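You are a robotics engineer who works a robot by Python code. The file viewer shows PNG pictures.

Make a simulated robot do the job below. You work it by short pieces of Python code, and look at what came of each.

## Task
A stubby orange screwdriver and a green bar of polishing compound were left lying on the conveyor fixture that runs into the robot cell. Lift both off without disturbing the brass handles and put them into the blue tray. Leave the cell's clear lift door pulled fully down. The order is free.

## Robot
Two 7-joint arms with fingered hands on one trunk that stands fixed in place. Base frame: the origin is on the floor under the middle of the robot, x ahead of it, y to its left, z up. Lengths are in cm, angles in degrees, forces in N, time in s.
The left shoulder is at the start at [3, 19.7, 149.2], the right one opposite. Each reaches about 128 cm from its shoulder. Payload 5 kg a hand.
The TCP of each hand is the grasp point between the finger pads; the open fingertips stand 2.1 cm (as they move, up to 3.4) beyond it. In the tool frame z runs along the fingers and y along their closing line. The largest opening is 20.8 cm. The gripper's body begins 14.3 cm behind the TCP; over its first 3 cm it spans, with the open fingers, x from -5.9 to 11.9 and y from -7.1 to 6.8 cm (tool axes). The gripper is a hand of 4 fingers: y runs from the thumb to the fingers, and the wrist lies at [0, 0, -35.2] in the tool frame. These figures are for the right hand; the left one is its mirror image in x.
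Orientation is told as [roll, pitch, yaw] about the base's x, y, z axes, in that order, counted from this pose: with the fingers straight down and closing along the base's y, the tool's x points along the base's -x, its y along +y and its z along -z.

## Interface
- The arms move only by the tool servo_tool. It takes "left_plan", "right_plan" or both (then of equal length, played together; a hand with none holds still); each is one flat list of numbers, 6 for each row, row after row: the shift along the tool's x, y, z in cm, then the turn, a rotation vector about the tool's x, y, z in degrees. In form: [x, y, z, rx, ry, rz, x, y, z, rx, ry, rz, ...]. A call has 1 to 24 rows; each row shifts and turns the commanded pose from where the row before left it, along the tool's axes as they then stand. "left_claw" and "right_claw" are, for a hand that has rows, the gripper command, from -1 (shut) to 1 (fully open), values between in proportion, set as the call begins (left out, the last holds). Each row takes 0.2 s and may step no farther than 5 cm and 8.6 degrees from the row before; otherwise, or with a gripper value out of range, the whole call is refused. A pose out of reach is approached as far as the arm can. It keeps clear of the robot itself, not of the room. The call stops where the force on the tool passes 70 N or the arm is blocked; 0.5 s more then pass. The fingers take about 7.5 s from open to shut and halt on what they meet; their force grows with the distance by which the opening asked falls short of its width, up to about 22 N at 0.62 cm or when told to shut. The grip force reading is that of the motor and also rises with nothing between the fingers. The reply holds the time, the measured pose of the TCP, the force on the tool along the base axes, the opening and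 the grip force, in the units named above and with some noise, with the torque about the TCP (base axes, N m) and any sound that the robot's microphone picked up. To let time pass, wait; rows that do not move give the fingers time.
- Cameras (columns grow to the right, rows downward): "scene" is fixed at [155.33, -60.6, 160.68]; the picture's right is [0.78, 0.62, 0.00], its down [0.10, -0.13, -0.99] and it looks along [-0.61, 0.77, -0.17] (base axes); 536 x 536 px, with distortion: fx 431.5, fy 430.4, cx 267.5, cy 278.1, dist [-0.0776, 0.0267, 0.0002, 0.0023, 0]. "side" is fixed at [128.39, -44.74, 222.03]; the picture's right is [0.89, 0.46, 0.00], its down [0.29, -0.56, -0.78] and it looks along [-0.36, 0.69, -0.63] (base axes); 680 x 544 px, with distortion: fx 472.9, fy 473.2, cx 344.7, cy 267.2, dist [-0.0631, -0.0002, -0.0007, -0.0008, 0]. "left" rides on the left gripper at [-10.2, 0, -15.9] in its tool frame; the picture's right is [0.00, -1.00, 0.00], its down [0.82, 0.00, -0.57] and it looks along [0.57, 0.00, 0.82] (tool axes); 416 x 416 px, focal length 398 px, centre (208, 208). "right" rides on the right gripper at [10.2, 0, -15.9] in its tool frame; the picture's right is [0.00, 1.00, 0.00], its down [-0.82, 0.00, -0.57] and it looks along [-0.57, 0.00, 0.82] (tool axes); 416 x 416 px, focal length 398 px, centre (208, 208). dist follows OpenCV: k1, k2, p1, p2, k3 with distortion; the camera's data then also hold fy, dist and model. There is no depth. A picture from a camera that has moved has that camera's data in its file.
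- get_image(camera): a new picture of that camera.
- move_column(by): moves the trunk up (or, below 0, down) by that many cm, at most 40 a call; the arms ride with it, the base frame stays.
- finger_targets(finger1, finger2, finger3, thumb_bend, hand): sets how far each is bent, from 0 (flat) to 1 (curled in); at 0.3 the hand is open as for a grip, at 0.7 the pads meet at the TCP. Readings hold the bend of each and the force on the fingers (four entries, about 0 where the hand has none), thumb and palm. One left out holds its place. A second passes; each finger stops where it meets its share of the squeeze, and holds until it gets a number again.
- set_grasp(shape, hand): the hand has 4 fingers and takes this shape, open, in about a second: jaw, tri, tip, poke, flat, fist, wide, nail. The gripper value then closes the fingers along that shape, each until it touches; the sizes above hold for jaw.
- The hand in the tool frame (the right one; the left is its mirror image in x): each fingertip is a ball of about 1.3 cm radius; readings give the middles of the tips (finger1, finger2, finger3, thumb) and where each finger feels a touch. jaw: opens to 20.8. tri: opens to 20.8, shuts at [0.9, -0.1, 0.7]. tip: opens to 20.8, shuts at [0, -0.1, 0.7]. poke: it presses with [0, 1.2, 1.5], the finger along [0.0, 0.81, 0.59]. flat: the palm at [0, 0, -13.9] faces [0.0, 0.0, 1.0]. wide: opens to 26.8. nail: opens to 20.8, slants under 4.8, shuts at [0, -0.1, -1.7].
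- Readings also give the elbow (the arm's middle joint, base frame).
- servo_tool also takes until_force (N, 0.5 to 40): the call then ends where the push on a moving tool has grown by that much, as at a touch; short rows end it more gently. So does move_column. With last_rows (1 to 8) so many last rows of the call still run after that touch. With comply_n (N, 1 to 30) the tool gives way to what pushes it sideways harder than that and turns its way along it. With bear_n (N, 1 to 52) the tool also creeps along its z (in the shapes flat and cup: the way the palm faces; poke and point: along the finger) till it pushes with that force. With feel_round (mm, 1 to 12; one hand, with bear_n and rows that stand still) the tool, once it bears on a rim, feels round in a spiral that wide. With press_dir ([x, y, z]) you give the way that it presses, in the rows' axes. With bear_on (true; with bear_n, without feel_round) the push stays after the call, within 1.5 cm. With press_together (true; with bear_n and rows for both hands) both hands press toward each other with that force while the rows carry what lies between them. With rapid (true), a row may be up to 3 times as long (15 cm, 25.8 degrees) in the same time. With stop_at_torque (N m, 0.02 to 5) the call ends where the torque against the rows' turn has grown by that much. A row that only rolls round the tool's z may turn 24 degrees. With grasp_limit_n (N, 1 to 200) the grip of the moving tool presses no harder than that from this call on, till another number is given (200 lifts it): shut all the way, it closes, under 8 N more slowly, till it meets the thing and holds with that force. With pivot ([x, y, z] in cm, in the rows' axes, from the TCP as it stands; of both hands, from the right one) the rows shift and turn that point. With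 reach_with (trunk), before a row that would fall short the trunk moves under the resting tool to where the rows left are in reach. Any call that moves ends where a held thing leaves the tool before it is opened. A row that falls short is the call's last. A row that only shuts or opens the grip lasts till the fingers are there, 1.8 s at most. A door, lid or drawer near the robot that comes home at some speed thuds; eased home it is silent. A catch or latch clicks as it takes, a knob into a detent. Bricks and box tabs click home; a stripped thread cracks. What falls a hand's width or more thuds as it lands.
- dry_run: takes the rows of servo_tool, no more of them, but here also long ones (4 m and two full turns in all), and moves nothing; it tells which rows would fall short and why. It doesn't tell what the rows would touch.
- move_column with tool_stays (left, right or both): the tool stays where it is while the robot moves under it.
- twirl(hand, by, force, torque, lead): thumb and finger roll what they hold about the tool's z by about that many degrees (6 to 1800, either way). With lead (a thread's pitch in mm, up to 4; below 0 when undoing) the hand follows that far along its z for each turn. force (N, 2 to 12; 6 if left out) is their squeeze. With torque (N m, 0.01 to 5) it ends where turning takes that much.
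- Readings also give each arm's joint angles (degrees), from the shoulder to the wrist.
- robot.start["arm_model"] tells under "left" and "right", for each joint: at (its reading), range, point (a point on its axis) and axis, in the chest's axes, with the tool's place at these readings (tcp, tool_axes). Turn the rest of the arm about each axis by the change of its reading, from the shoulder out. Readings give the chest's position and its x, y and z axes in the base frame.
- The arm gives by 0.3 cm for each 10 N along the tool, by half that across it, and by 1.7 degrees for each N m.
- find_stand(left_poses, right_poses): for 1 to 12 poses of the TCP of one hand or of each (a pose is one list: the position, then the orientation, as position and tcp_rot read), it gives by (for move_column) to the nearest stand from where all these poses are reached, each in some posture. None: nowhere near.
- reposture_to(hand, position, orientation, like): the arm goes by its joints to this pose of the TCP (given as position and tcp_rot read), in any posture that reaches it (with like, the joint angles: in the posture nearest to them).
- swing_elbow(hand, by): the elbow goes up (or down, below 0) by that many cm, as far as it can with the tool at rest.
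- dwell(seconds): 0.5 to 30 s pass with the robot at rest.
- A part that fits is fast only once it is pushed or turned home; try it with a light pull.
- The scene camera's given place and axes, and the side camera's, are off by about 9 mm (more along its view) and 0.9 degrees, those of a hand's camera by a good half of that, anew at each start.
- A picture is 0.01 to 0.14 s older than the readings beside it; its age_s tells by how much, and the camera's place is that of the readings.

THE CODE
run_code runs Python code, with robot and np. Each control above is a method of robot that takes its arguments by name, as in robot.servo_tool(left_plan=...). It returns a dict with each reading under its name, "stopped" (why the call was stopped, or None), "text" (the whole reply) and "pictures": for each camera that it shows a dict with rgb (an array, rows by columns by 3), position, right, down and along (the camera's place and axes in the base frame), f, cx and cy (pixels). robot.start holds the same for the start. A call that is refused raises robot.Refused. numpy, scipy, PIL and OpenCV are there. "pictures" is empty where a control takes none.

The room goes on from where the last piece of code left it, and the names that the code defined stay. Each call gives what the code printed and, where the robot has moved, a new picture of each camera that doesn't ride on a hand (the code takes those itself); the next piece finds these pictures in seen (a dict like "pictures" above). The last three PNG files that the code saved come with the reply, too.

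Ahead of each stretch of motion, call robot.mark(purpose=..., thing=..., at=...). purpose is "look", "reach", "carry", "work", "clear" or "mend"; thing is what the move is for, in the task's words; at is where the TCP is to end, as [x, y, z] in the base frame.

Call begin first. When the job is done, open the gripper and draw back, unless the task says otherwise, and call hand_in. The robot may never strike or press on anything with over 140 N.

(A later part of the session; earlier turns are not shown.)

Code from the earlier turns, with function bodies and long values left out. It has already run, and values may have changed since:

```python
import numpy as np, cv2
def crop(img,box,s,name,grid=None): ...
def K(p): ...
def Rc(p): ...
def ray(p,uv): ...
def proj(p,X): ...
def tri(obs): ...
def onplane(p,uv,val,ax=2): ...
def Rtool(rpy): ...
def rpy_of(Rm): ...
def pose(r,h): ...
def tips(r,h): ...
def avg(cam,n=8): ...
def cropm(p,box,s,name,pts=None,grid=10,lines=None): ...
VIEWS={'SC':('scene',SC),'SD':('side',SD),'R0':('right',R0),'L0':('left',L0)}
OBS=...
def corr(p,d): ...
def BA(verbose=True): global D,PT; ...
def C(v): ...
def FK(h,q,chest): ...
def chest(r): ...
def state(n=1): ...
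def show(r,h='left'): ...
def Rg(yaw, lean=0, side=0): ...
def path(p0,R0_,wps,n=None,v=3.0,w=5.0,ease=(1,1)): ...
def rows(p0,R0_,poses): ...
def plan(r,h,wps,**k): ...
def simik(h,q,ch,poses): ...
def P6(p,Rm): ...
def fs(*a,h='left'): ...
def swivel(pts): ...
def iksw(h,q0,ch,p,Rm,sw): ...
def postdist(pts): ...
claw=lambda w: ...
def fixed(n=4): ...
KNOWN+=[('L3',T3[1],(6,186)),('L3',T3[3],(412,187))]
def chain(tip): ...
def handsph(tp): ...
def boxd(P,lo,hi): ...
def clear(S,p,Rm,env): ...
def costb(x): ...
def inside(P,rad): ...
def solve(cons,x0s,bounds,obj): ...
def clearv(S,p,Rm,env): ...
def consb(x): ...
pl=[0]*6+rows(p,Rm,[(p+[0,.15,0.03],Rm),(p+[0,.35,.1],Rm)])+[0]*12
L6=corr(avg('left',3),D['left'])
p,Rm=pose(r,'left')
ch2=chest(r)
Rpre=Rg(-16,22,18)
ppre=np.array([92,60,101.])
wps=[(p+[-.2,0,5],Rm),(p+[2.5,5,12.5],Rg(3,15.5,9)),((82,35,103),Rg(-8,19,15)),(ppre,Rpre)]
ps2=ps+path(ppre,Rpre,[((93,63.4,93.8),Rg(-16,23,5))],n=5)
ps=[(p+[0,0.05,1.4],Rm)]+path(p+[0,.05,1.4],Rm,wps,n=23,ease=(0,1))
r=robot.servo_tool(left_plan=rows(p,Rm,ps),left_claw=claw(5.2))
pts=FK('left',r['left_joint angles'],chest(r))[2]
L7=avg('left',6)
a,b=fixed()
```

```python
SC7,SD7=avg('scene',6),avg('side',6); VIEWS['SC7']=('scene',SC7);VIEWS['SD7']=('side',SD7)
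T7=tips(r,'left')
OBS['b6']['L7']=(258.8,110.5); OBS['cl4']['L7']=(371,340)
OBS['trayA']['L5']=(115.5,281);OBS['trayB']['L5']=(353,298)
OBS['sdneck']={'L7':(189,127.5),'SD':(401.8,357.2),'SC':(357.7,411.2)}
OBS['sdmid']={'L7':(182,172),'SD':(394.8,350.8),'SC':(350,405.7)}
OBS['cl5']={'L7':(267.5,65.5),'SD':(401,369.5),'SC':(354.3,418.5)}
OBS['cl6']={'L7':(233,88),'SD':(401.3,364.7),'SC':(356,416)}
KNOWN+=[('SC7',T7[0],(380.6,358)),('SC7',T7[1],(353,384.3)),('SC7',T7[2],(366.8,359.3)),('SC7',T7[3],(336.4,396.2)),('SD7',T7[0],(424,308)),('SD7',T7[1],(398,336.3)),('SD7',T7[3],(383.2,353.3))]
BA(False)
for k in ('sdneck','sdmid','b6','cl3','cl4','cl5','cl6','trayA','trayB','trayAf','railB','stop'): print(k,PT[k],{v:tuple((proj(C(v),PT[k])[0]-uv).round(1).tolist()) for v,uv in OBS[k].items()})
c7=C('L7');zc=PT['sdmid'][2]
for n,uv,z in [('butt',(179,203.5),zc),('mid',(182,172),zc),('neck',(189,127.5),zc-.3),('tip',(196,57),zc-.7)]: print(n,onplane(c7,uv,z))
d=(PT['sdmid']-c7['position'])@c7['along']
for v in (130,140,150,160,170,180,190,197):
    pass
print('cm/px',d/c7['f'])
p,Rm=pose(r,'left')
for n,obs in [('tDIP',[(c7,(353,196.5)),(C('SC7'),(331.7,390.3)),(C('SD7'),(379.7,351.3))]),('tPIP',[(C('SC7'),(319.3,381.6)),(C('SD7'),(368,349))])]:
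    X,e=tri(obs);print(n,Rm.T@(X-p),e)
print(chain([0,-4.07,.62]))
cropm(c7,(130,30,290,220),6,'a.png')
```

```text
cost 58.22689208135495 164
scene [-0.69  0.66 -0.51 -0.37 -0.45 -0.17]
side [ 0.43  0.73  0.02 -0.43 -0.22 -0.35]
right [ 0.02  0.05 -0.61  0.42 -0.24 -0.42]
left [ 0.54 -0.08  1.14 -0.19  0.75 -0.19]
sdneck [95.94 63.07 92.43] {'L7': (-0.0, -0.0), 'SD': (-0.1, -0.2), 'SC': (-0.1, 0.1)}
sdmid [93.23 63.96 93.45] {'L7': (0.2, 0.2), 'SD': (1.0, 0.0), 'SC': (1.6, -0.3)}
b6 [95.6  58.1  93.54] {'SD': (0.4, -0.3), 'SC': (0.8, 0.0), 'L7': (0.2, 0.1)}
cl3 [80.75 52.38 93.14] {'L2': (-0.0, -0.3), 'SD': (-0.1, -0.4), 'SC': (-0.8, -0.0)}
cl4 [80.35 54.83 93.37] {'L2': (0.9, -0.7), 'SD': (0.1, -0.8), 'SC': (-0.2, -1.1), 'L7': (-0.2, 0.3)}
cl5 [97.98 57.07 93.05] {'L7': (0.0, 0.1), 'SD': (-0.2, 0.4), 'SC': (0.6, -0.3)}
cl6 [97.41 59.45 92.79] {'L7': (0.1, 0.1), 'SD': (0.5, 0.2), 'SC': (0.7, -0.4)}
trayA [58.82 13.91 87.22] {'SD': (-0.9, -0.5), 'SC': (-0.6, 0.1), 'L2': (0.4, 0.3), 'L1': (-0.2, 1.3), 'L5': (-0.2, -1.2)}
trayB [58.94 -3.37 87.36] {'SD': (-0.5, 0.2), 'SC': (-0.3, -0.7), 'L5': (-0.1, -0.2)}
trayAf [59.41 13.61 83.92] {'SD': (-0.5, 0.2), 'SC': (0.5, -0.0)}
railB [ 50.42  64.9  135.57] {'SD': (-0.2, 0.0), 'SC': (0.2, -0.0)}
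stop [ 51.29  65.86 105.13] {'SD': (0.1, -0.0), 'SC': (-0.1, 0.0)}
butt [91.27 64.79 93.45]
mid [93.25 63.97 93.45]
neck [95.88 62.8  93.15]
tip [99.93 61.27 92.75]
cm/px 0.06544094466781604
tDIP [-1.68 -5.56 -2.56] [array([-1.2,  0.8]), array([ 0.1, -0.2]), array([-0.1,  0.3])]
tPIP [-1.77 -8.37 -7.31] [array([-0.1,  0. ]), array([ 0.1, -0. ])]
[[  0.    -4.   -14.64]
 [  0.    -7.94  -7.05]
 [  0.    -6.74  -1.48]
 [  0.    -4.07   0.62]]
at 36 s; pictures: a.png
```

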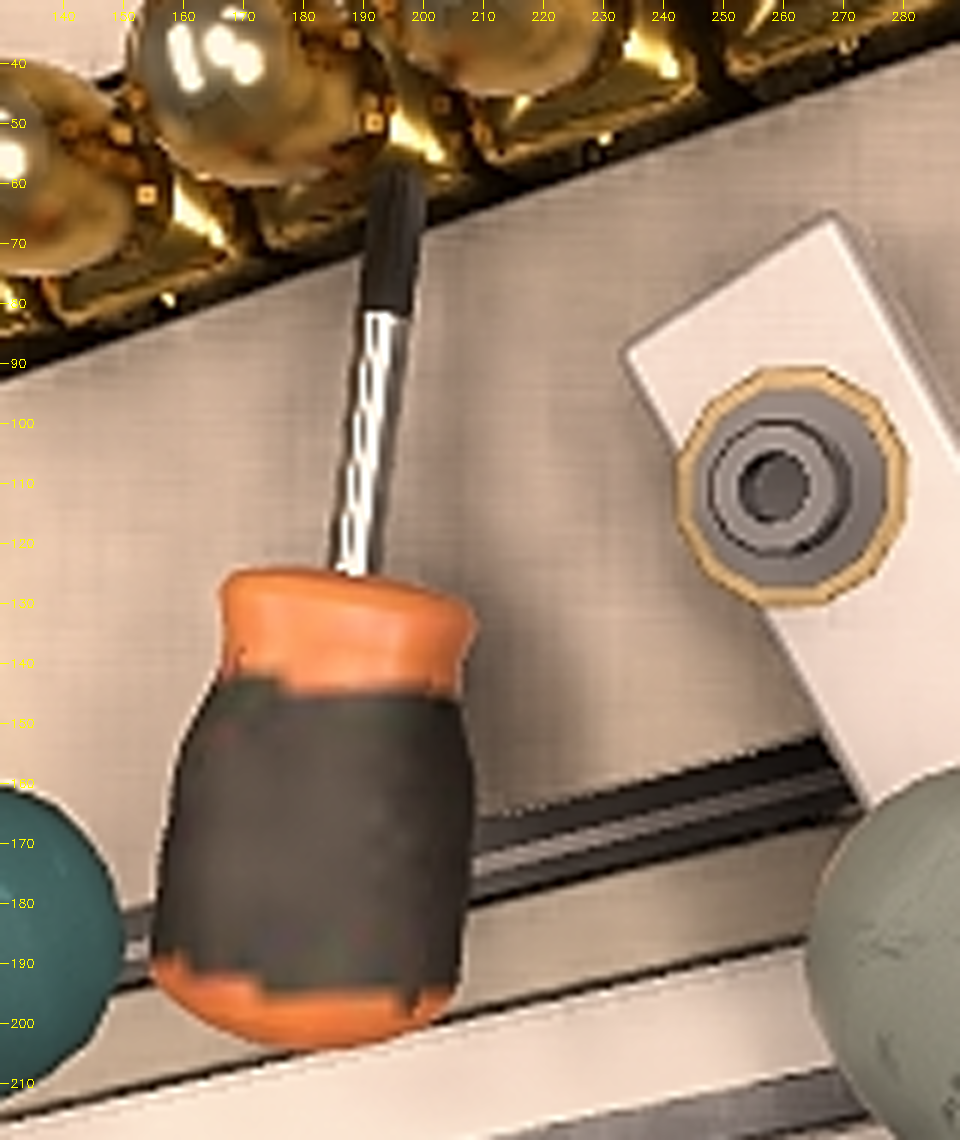

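```python
def sdmodel(c,yaw,pitch):
    ax=np.array([np.cos(np.radians(yaw))*np.cos(np.radians(pitch)),np.sin(np.radians(yaw))*np.cos(np.radians(pitch)),-np.sin(np.radians(pitch))])
    u=np.cross([0,0,1],ax);u/=np.linalg.norm(u);w=np.cross(ax,u); Ls_=[(c+ax*3.2,c+ax*7.6)]
    for t,rad in ((-1.1,1.65),(0,1.7),(1,1.6),(3.0,1.38)):
        P=[c+ax*t+rad*(np.cos(a)*u+np.sin(a)*w) for a in np.linspace(0,2*np.pi,17)]; Ls_+=list(zip(P[:-1],P[1:]))
    return Ls_,ax
csd=onplane(c7,(181.7,176),93.0);print(csd)
Lm,axsd=sdmodel(csd,-20,9)
ia=cropm(c7,(130,40,270,220),4,'a.png',lines=Lm)
ib=cropm(C('SC7'),(335,392,375,428),20,'b.png',lines=Lm); ic=cropm(C('SD7'),(380,336,420,372),20,'c.png',lines=Lm)
ch2=chest(r)
for yw,ln,sd in ((-18,20,8),(-16,20,9),(-18,22,9)):
    Rs_=Rg(yw,ln,sd); ps_=csd+[0,0,.4]-Rs_@np.array([0,-.1,.7])
    path_=path(p,Rm,[(ps_+[0,-.4,3.8],Rg(yw,ln,sd+7)),(ps_,Rs_)],n=8)
    print(yw,ln,sd,ps_)
    for (q,e,w_,err),pp in zip(simik('left',r['left_joint angles'],ch2,path_),path_):
        pts=FK('left',q,ch2)[2]; X=np.linspace(pts[4],pts[5],20); tp=pp[0]+np.array(r['left_fingertips'])@pp[1].T
        print('  ',pp[0],q.round(0),w_,'post',round(postdist(pts),1),'rail',boxd(X,(50,64.4,135.2),(190,69,250)).min().round(1),'axis dist',np.linalg.norm(np.cross(tp[[1,3]]-csd,axsd),axis=1))
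    print(robot.dry_run(left_plan=rows(p,Rm,path_))['text'])
```

```text
[92.98 64.26 93.  ]
-18 20 8 [92.76 64.34 94.07]
   [ 92.19  60.64 100.63] [  1.  56. -47.  67.  37.  33.  22.] [ 76.92  54.65 131.8 ] post 15.1 rail 10.3 axis dist [8.1  9.45]
   [ 92.39  61.73 100.1 ] [  2.  57. -46.  64.  37.  35.  22.] [ 77.37  55.99 131.44] post 14.5 rail 9.2 axis dist [7.63 8.28]
   [92.63 63.07 99.18] [  5.  58. -46.  60.  37.  38.  22.] [ 78.    57.87 130.79] post 13.6 rail 7.9 axis dist [7.04 6.71]
   [92.75 63.86 98.14] [  7.  60. -45.  57.  37.  40.  22.] [ 78.53  59.28 130.04] post 12.9 rail 7.3 axis dist [6.4 5.5]
   [92.76 64.12 96.96] [  9.  61. -45.  54.  37.  43.  22.] [ 78.98  60.36 129.16] post 12.2 rail 7.3 axis dist [5.53 4.71]
   [92.76 64.28 95.59] [ 11.  63. -43.  50.  38.  46.  23.] [ 79.42  61.9  128.1 ] post 11.1 rail 7.2 axis dist [4.64 4.13]
   [92.76 64.34 94.59] [ 13.  64. -43.  46.  38.  49.  23.] [ 79.72  63.08 127.28] post 10.2 rail 7.2 axis dist [4.17 3.95]
   [92.76 64.34 94.07] [ 15.  65. -42.  44.  39.  50.  23.] [ 79.87  63.69 126.84] post 9.8 rail 7.3 axis dist [4.01 3.94]
every row is in reach
left fingertips at the last pose, as now bent (base frame): [[100.3, 78.5, 99.4], [94.2, 68.0, 93.8], [93.8, 81.0, 96.9], [91.7, 60.5, 92.9]]
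-16 20 9 [92.75 64.33 94.07]
   [ 92.19  60.64 100.63] [  0.  56. -47.  67.  37.  33.  23.] [ 76.93  54.56 131.79] post 15.2 rail 10.4 axis dist [8.09 9.45]
   [ 92.39  61.72 100.1 ] [  2.  57. -47.  64.  37.  35.  23.] [ 77.4   55.68 131.39] post 14.8 rail 9.5 axis dist [7.63 8.27]
   [92.63 63.05 99.18] [  4.  58. -47.  61.  37.  37.  23.] [ 78.04  57.2  130.69] post 14.2 rail 8.5 axis dist [7.04 6.68]
   [92.75 63.84 98.13] [  6.  60. -47.  58.  37.  39.  24.] [ 78.55  58.3  129.89] post 13.8 rail 8.1 axis dist [6.41 5.45]
   [92.75 64.1  96.96] [  7.  61. -46.  55.  37.  41.  24.] [ 78.95  59.22 128.99] post 13.3 rail 8.1 axis dist [5.55 4.65]
   [92.75 64.26 95.59] [ 10.  63. -45.  52.  38.  44.  25.] [ 79.34  60.78 127.97] post 12.1 rail 8.0 axis dist [4.65 4.09]
   [92.75 64.32 94.59] [ 12.  64. -44.  49.  38.  46.  25.] [ 79.61  62.02 127.18] post 11.1 rail 7.9 axis dist [4.17 3.92]
   [92.75 64.33 94.07] [ 13.  65. -43.  47.  39.  48.  25.] [ 79.74  62.67 126.75] post 10.6 rail 7.9 axis dist [4.01 3.93]
every row is in reach
left fingertips at the last pose, as now bent (base frame): [[99.7, 78.6, 99.7], [94.1, 68.1, 93.9], [93.2, 80.9, 97.2], [91.8, 60.5, 92.8]]
-18 22 9 [92.73 64.34 94.06]
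   [ 92.19  60.64 100.63] [  1.  55. -46.  67.  37.  33.  22.] [ 76.76  54.67 131.73] post 15.0 rail 10.3 axis dist [8.1  9.44]
   [ 92.38  61.73 100.1 ] [  2.  56. -45.  65.  37.  34.  21.] [ 76.92  56.04 131.23] post 14.1 rail 9.3 axis dist [7.65 8.27]
   [92.61 63.06 99.18] [  5.  57. -44.  62.  37.  35.  19.] [ 77.15  57.9  130.4 ] post 13.0 rail 8.1 axis dist [7.07 6.67]
   [92.73 63.86 98.13] [  7.  58. -43.  60.  38.  37.  19.] [ 77.36  59.24 129.48] post 12.2 rail 7.7 axis dist [6.44 5.45]
   [92.73 64.12 96.95] [  9.  59. -42.  58.  38.  38.  19.] [ 77.58  60.24 128.51] post 11.6 rail 7.8 axis dist [5.58 4.65]
   [92.73 64.28 95.58] [ 11.  61. -41.  54.  39.  42.  19.] [ 78.03  61.76 127.49] post 10.5 rail 7.6 axis dist [4.67 4.09]
   [92.73 64.34 94.58] [ 13.  62. -41.  51.  39.  44.  20.] [ 78.4   62.95 126.72] post 9.7 rail 7.5 axis dist [4.19 3.93]
   [92.73 64.34 94.06] [ 14.  63. -40.  49.  40.  46.  20.] [ 78.6   63.56 126.31] post 9.3 rail 7.5 axis dist [4.02 3.93]
every row is in reach
left fingertips at the last pose, as now bent (base frame): [[100.1, 78.4, 99.8], [94.2, 68.0, 93.9], [93.7, 81.0, 97.1], [91.7, 60.5, 92.8]]
at 36 s; pictures: scene, side, a.png, b.png, c.png
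```

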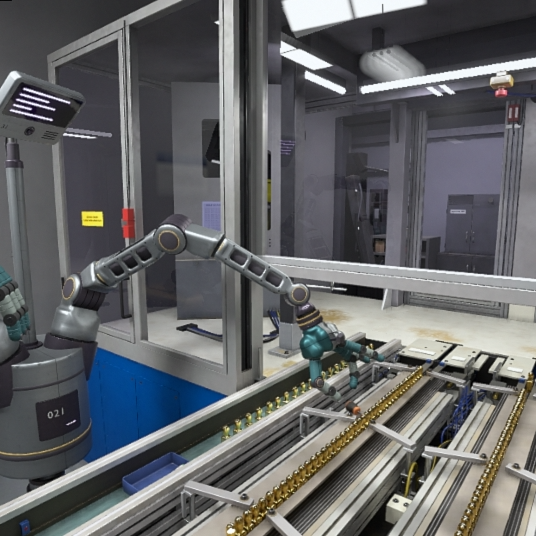

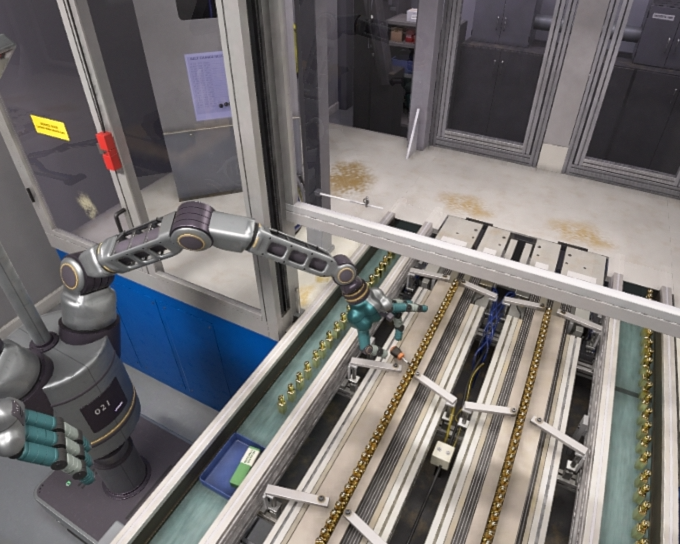

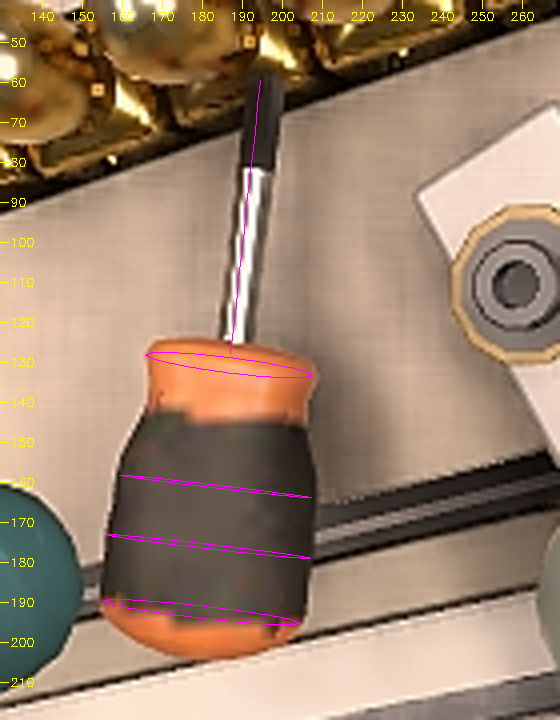

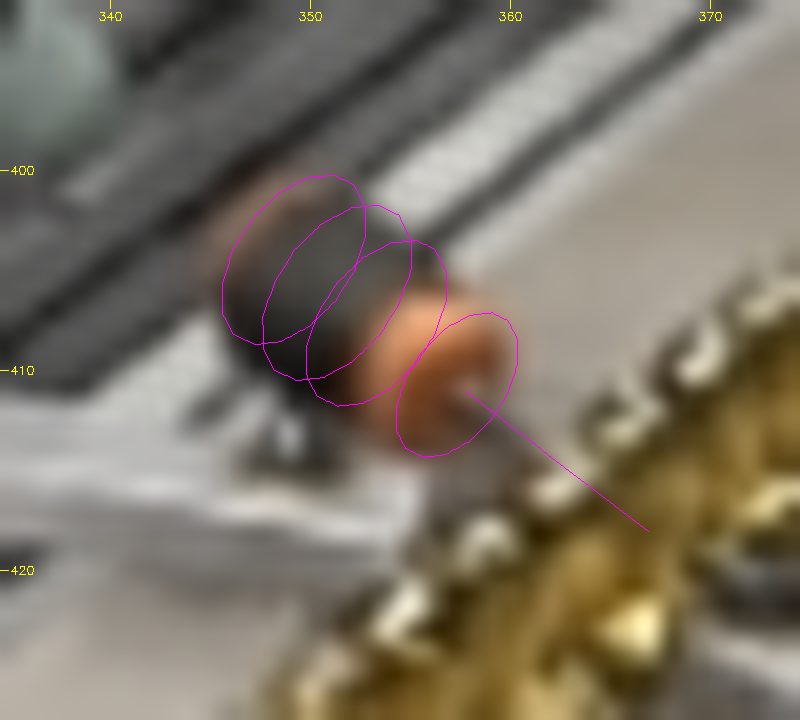

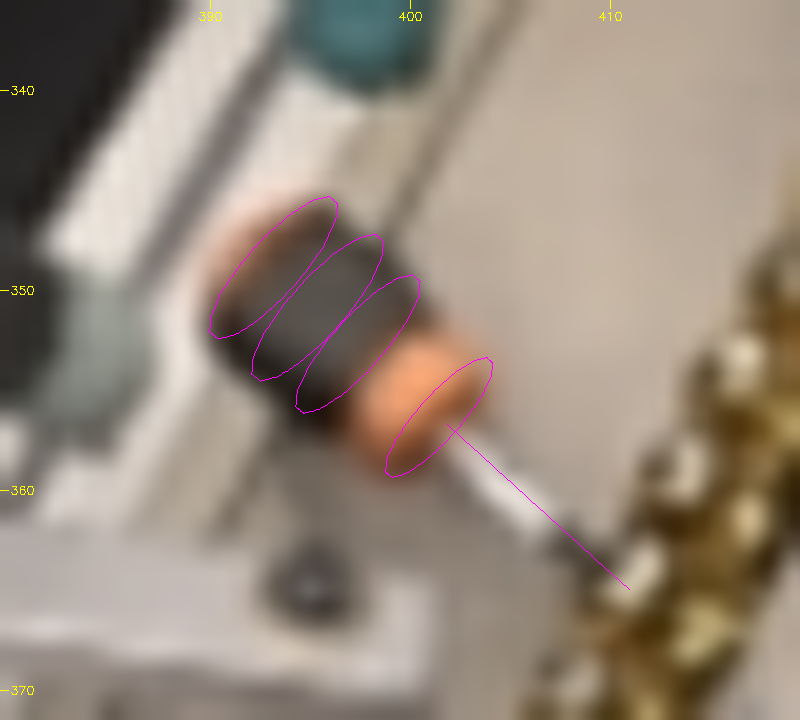

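```python
Rs_=Rg(-17,20,8.5); ps_=csd+.3*axsd+[0,0,.5]-Rs_@np.array([0,-.05,.7]); print(ps_)
robot.mark(purpose='reach',thing='stubby orange screwdriver',at=ps_.tolist())
pl=plan(r,'left',[(ps_+[0,-.4,3.8],Rg(-17,20,15.5)),(ps_,Rs_)],n=14,v=1,w=2)
r=robot.servo_tool(left_plan=pl,until_force=4); show(r)
pts=FK('left',r['left_joint angles'],chest(r))[2]
print(tips(r,'left'),swivel(pts),postdist(pts))
L8=avg('left',6); VIEWS['L8']=('left',L8); r8=r
cropm(C('L8'),(0,0,416,416),2.5,'a.png',grid=20,pts=tips(r,'left')[[1,3]],lines=Lm)
a,b=fixed()
cropm(a,(250,260,420,440),5,'b.png',tips(r,'left'));cropm(b,(300,230,460,390),6,'c.png',tips(r,'left'))
```

```text
[93.02 64.19 94.11]
t 40.2 stopped: None
   left_position [93.06, 64.17, 94.07]
   left_tcp_rot [9.1, -19.7, -20.1]
   left_wrist_force [0.6, -0.9, 0.0]
   left_torque [-0.04, 0.05, 0.0]
   left_grip_width 5.21
   left_gripper_force 0.0
   left_shape tip
   left_bend [0.0, 0.6, 0.0, 0.6]
   left_finger forces [0.0, 0.1, 0.0, 0.1, 0.0, 0.0]
   left_fingertips [[-3.65, 16.37, -2.0], [0.0, 3.85, 0.79], [3.65, 16.46, -2.0], [-0.03, -4.07, 0.62]]
   left_joint angles [13.4, 64.4, -42.3, 46.3, 37.8, 48.7, 24.6]
   left_elbow [45.58, 38.0, 141.28]
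   chest [0.57, 0.13, 129.02]
[[100.29  78.4   99.6 ]
 [ 94.46  67.84  93.91]
 [ 93.86  80.85  97.15]
 [ 92.14  60.33  92.9 ]] -20.36489670529985 10.304806519344808
at 40 s; pictures: scene, side, a.png, b.png, c.png
```

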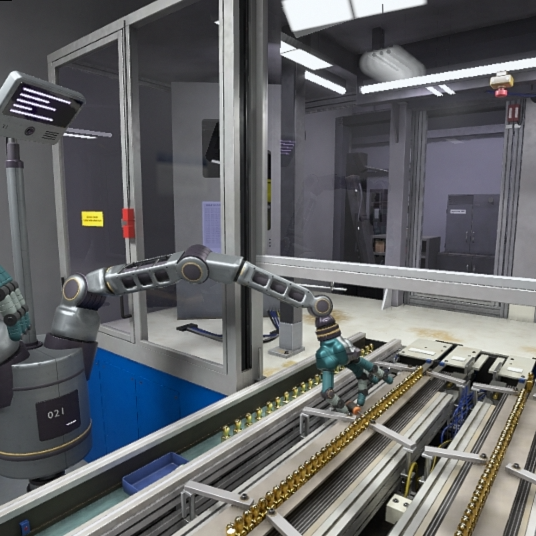

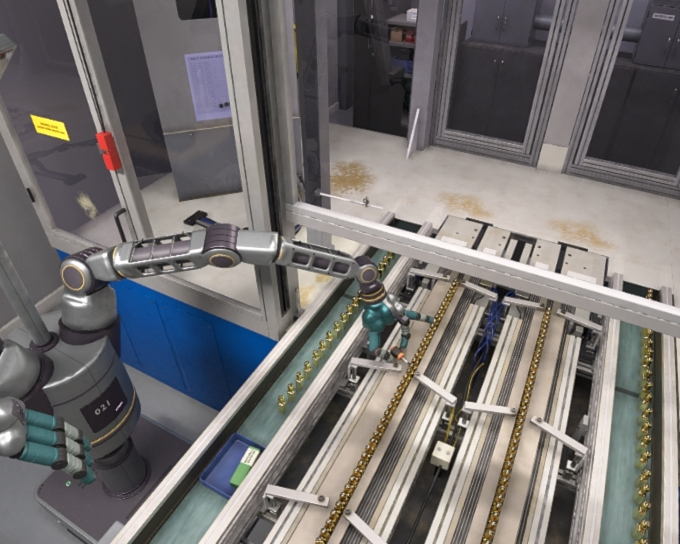

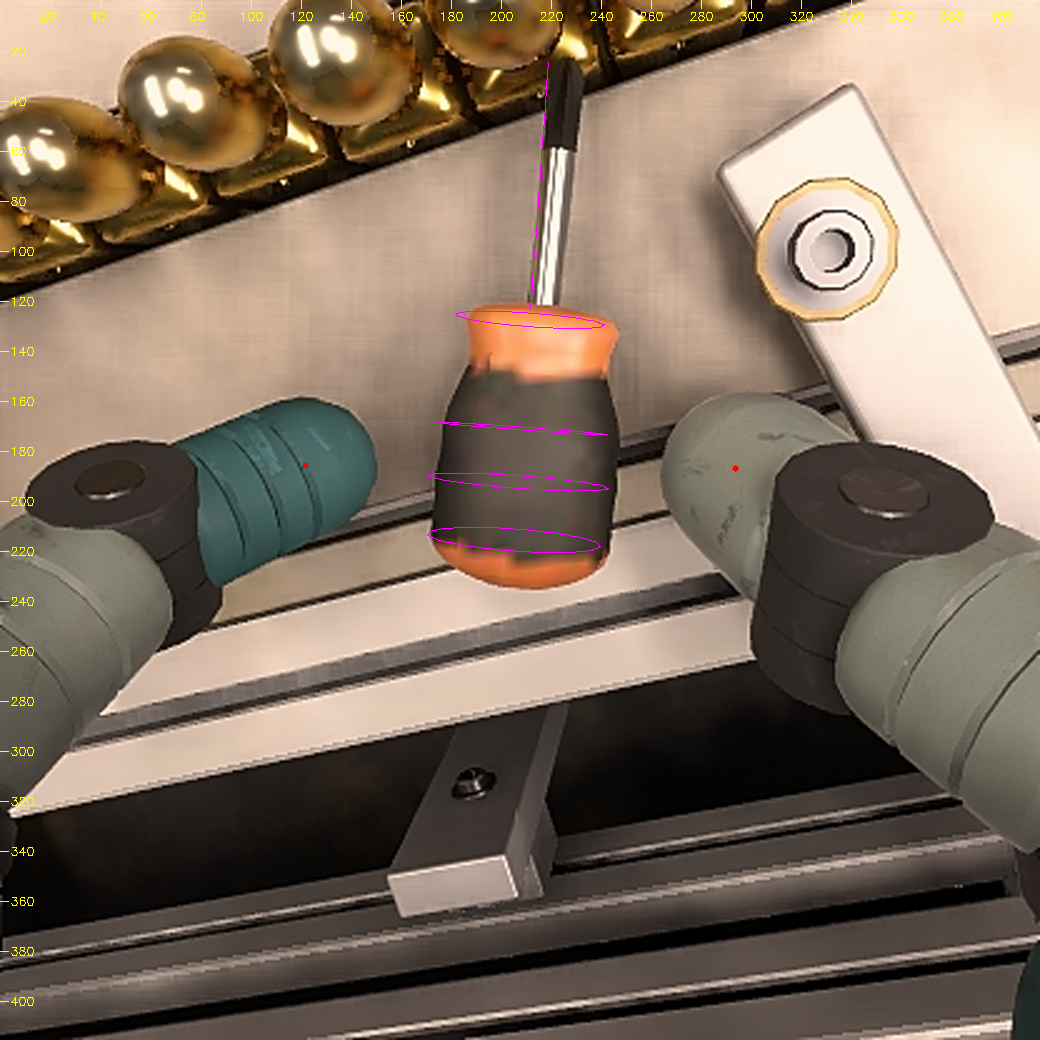

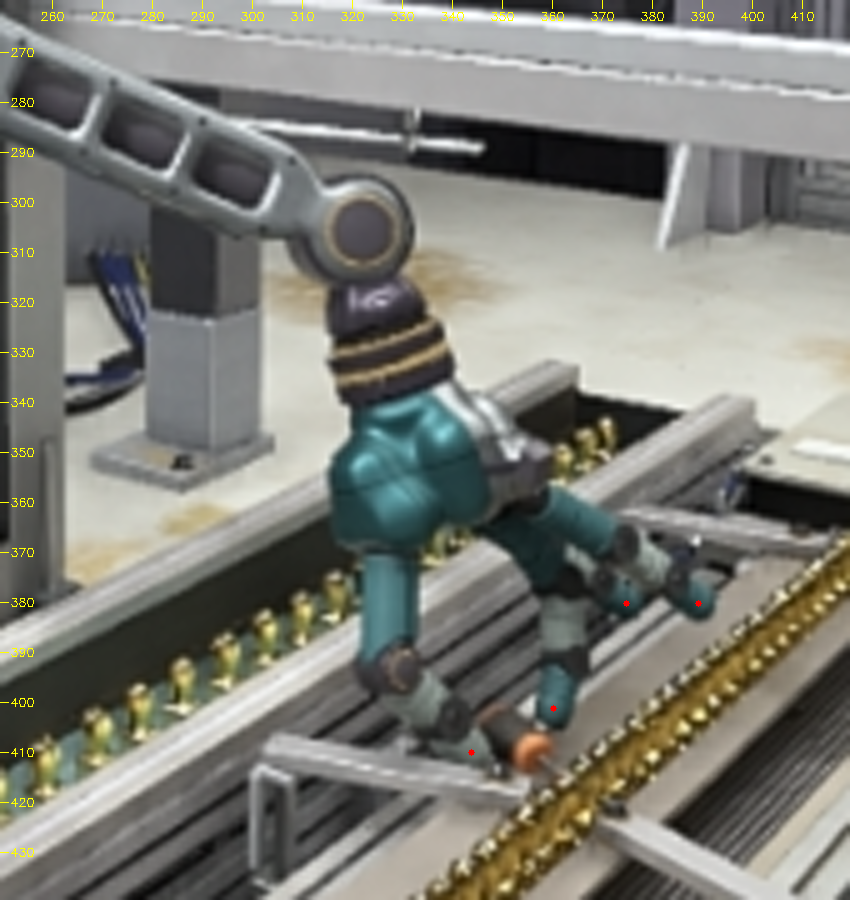

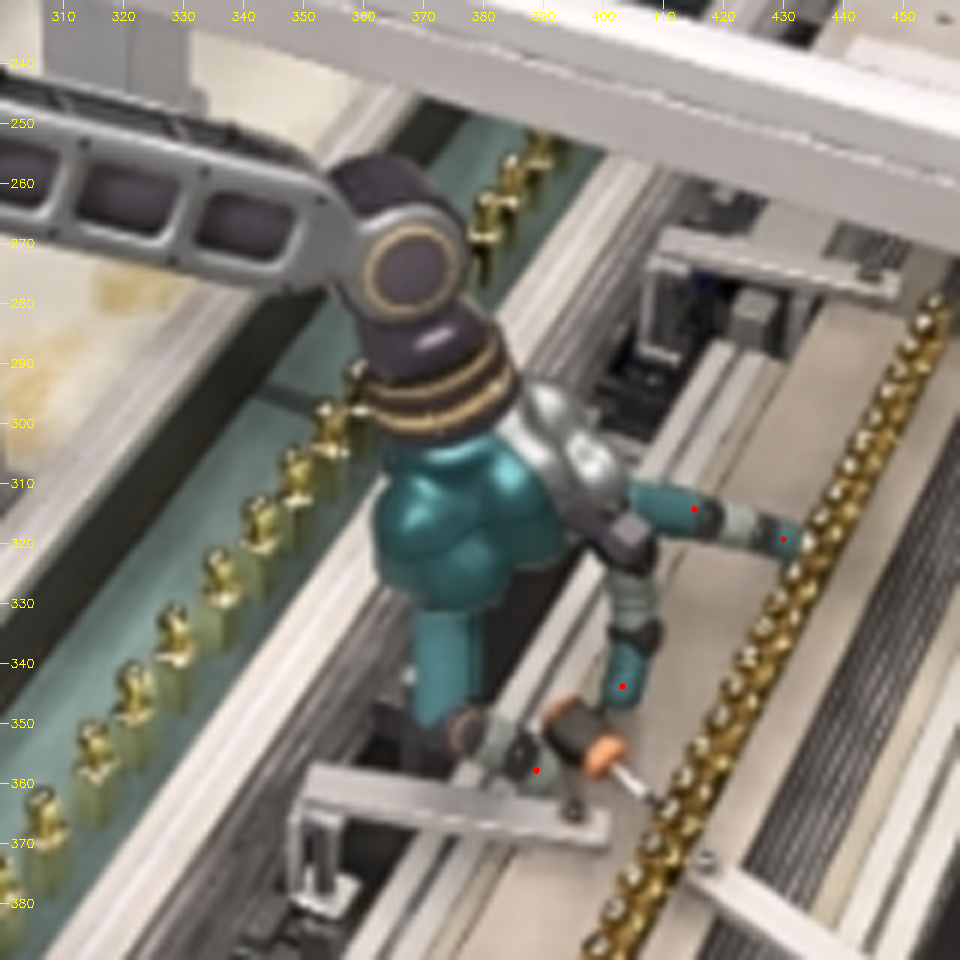

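```python
r=robot.finger_targets(finger2=0.7,thumb_bend=0.7,hand='left'); show(r)
print(tips(r,'left'))
L9=corr(avg('left',3),D['left'])
cropm(L9,(0,0,416,416),2.5,'a.png',grid=20,pts=tips(r,'left')[[1,3]])
```

```text
t 41.4 stopped: None
   left_position [93.01, 64.15, 94.22]
   left_tcp_rot [9.0, -19.7, -20.2]
   left_wrist_force [-2.3, -1.9, 3.2]
   left_mean force [-0.66, -0.78, 2.03]
   left_torque [-0.13, 0.09, -0.06]
   left_grip_width 18.44
   left_gripper_force 3.6
   left_shape fingers
   left_bend [0.0, 0.63, 0.0, 0.67]
   left_finger forces [0.0, 1.8, 0.0, 0.0, 5.0, 0.0]
   left_fingertips [[-3.65, 16.37, -2.0], [-0.01, 3.07, 1.27], [3.65, 16.46, -2.0], [0.07, -2.82, 0.89]]
   left_touch [None, [-0.02, 1.97, 0.98], None, [0.02, -2.73, 2.15]]
   left_joint angles [13.5, 64.3, -42.3, 46.1, 37.9, 49.1, 24.5]
   left_elbow [45.43, 38.15, 141.33]
   chest [0.52, 0.11, 129.02]
[[100.27  78.37  99.72]
 [ 94.38  67.09  93.49]
 [ 93.85  80.83  97.27]
 [ 92.45  61.54  92.95]]
at 41 s; pictures: scene, side, a.png
```

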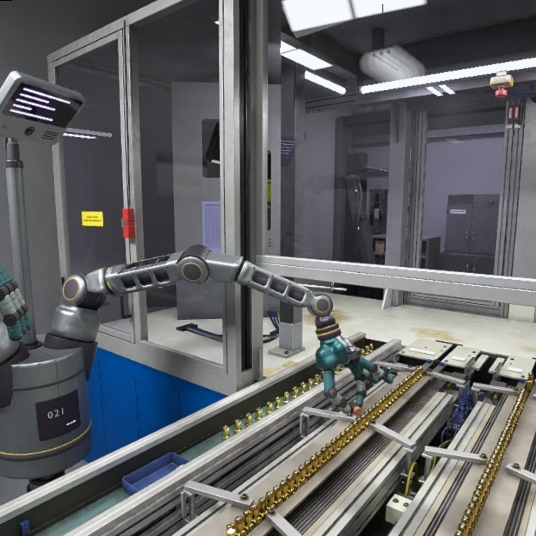

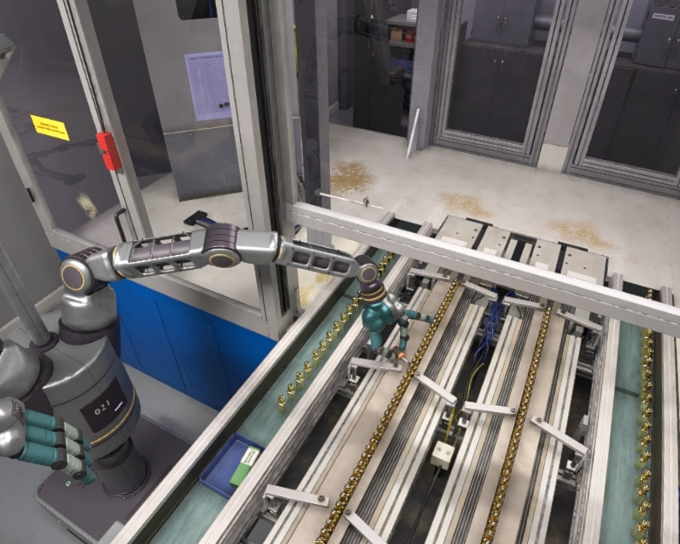

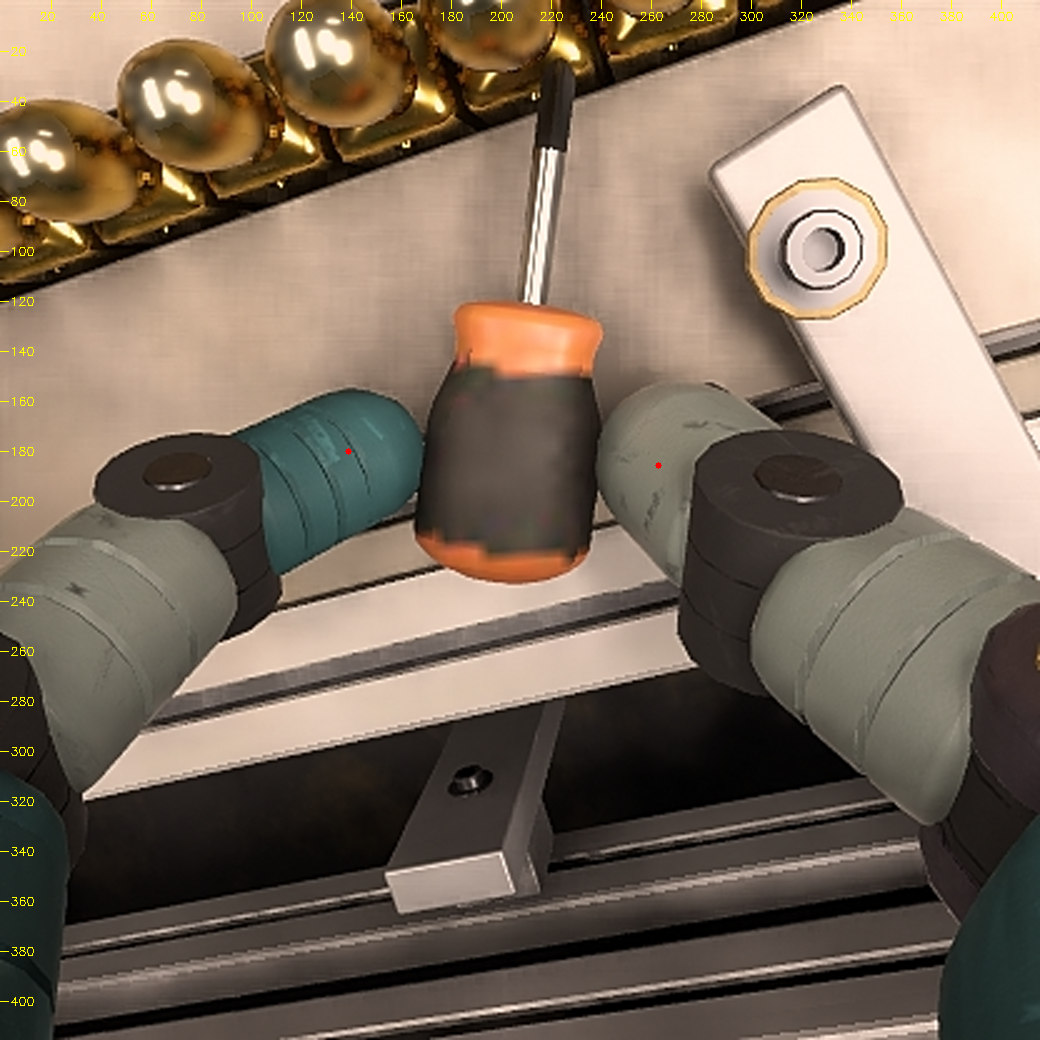

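```python
r=robot.dwell(seconds=0.5); show(r)
L9=corr(avg('left',3),D['left'])
cropm(L9,(0,0,416,416),2,'a.png',grid=20,pts=tips(r,'left')[[1,3]])
```

```text
t 41.9 stopped: None
   left_position [93.02, 64.2, 94.25]
   left_tcp_rot [9.1, -19.8, -20.3]
   left_wrist_force [-1.6, -0.7, 3.4]
   left_mean force [-0.95, -0.54, 3.84]
   left_torque [-0.09, 0.02, 0.0]
   left_grip_width 18.46
   left_gripper_force 4.4
   left_shape fingers
   left_bend [0.0, 0.63, 0.0, 0.67]
   left_finger forces [0.0, 3.1, 0.0, 0.1, 5.8, 0.0]
   left_fingertips [[-3.65, 16.37, -2.0], [-0.02, 2.95, 1.19], [3.65, 16.46, -2.0], [0.0, -3.02, 1.01]]
   left_touch [None, [0.1, 1.77, 1.06], None, [0.01, -2.46, 1.82]]
   left_joint angles [13.4, 64.3, -42.3, 46.2, 37.9, 49.0, 24.5]
   left_elbow [45.68, 38.24, 141.57]
   chest [0.52, 0.11, 129.02]
at 42 s; pictures: scene, side, a.png
```

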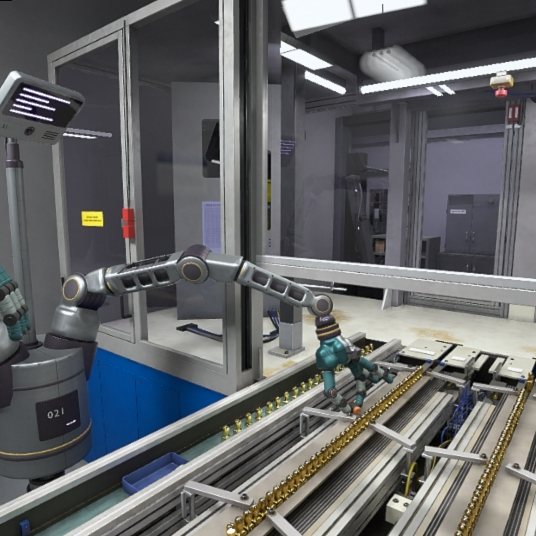

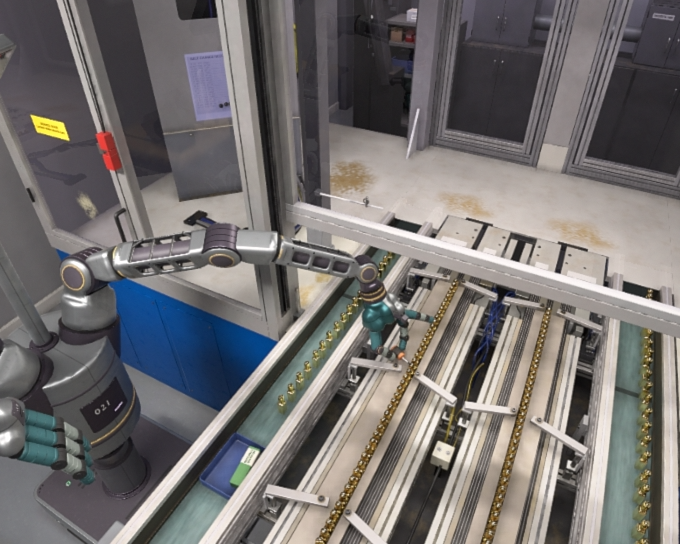

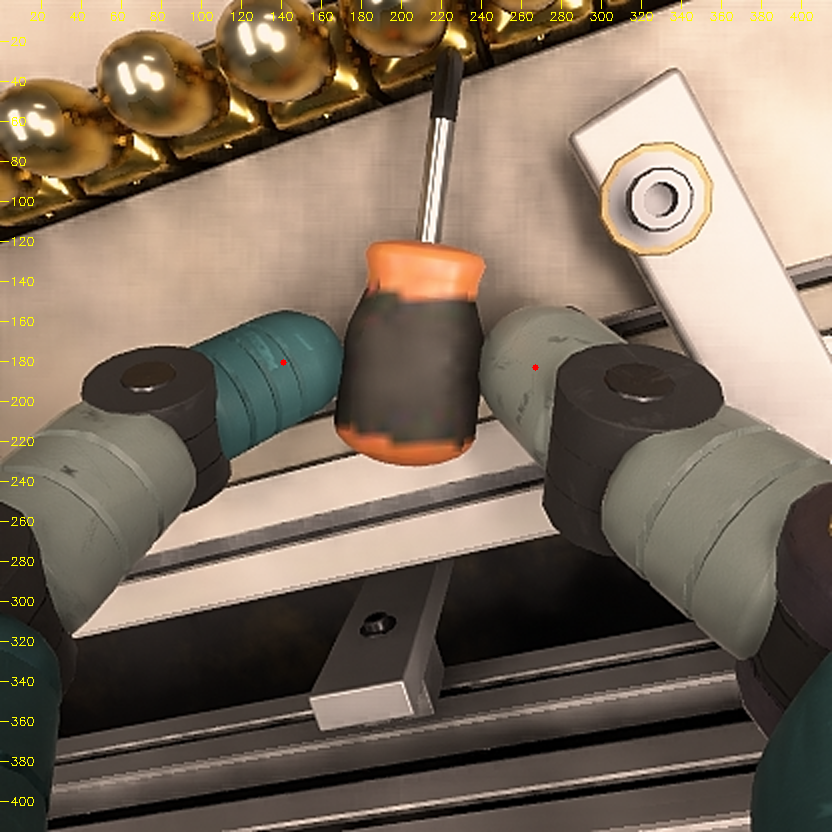

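```python
robot.mark(purpose='carry',thing='stubby orange screwdriver',at=[62.5,2,88.5])
p,Rm=pose(r,'left'); r9=r
ps=[(p+[-.1,.03,.2],Rm),(p+[-.5,.17,.45],Rm),(p+[-1.0,.32,.8],Rg(-17,20,9)),(p+[-1.4,.35,1.4],Rg(-17,20,10.5)),(p+[-1.65,.25,2.2],Rg(-17,20,12.5)),(p+[-1.8,.1,3.0],Rg(-17,20,14.5)),(p+[-1.85,0,3.4],Rg(-17,20,15.5))]
r=robot.servo_tool(left_plan=rows(p,Rm,ps),grasp_limit_n=22); show(r)
L10=corr(avg('left',3),D['left'])
cropm(L10,(0,0,416,416),2,'a.png',grid=20,pts=tips(r,'left')[[1,3]])
a,b=fixed()
cropm(a,(310,360,400,430),11,'b.png',tips(r,'left'));cropm(b,(350,310,440,390),11,'c.png',tips(r,'left'))
```

```text
t 43.8 stopped: None
   left_position [91.34, 64.17, 97.32]
   left_tcp_rot [16.4, -19.2, -22.4]
   left_wrist_force [1.1, -0.1, -0.3]
   left_torque [0.05, 0.07, 0.0]
   left_grip_width 18.4
   left_gripper_force 4.1
   left_shape fingers
   left_bend [0.0, 0.63, 0.0, 0.68]
   left_finger forces [0.1, 3.7, 0.1, 0.0, 4.0, 0.0]
   left_fingertips [[-3.65, 16.37, -2.0], [-0.02, 2.95, 1.19], [3.65, 16.46, -2.0], [-0.08, -2.9, 1.05]]
   left_touch [None, [0.11, 1.88, 1.08], None, [-0.09, -1.6, 1.1]]
   left_joint angles [6.2, 57.7, -44.4, 61.3, 36.0, 37.4, 21.4]
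   left_elbow [44.43, 34.76, 148.32]
   chest [0.57, 0.14, 129.01]
at 44 s; pictures: scene, side, a.png, b.png, c.png
```

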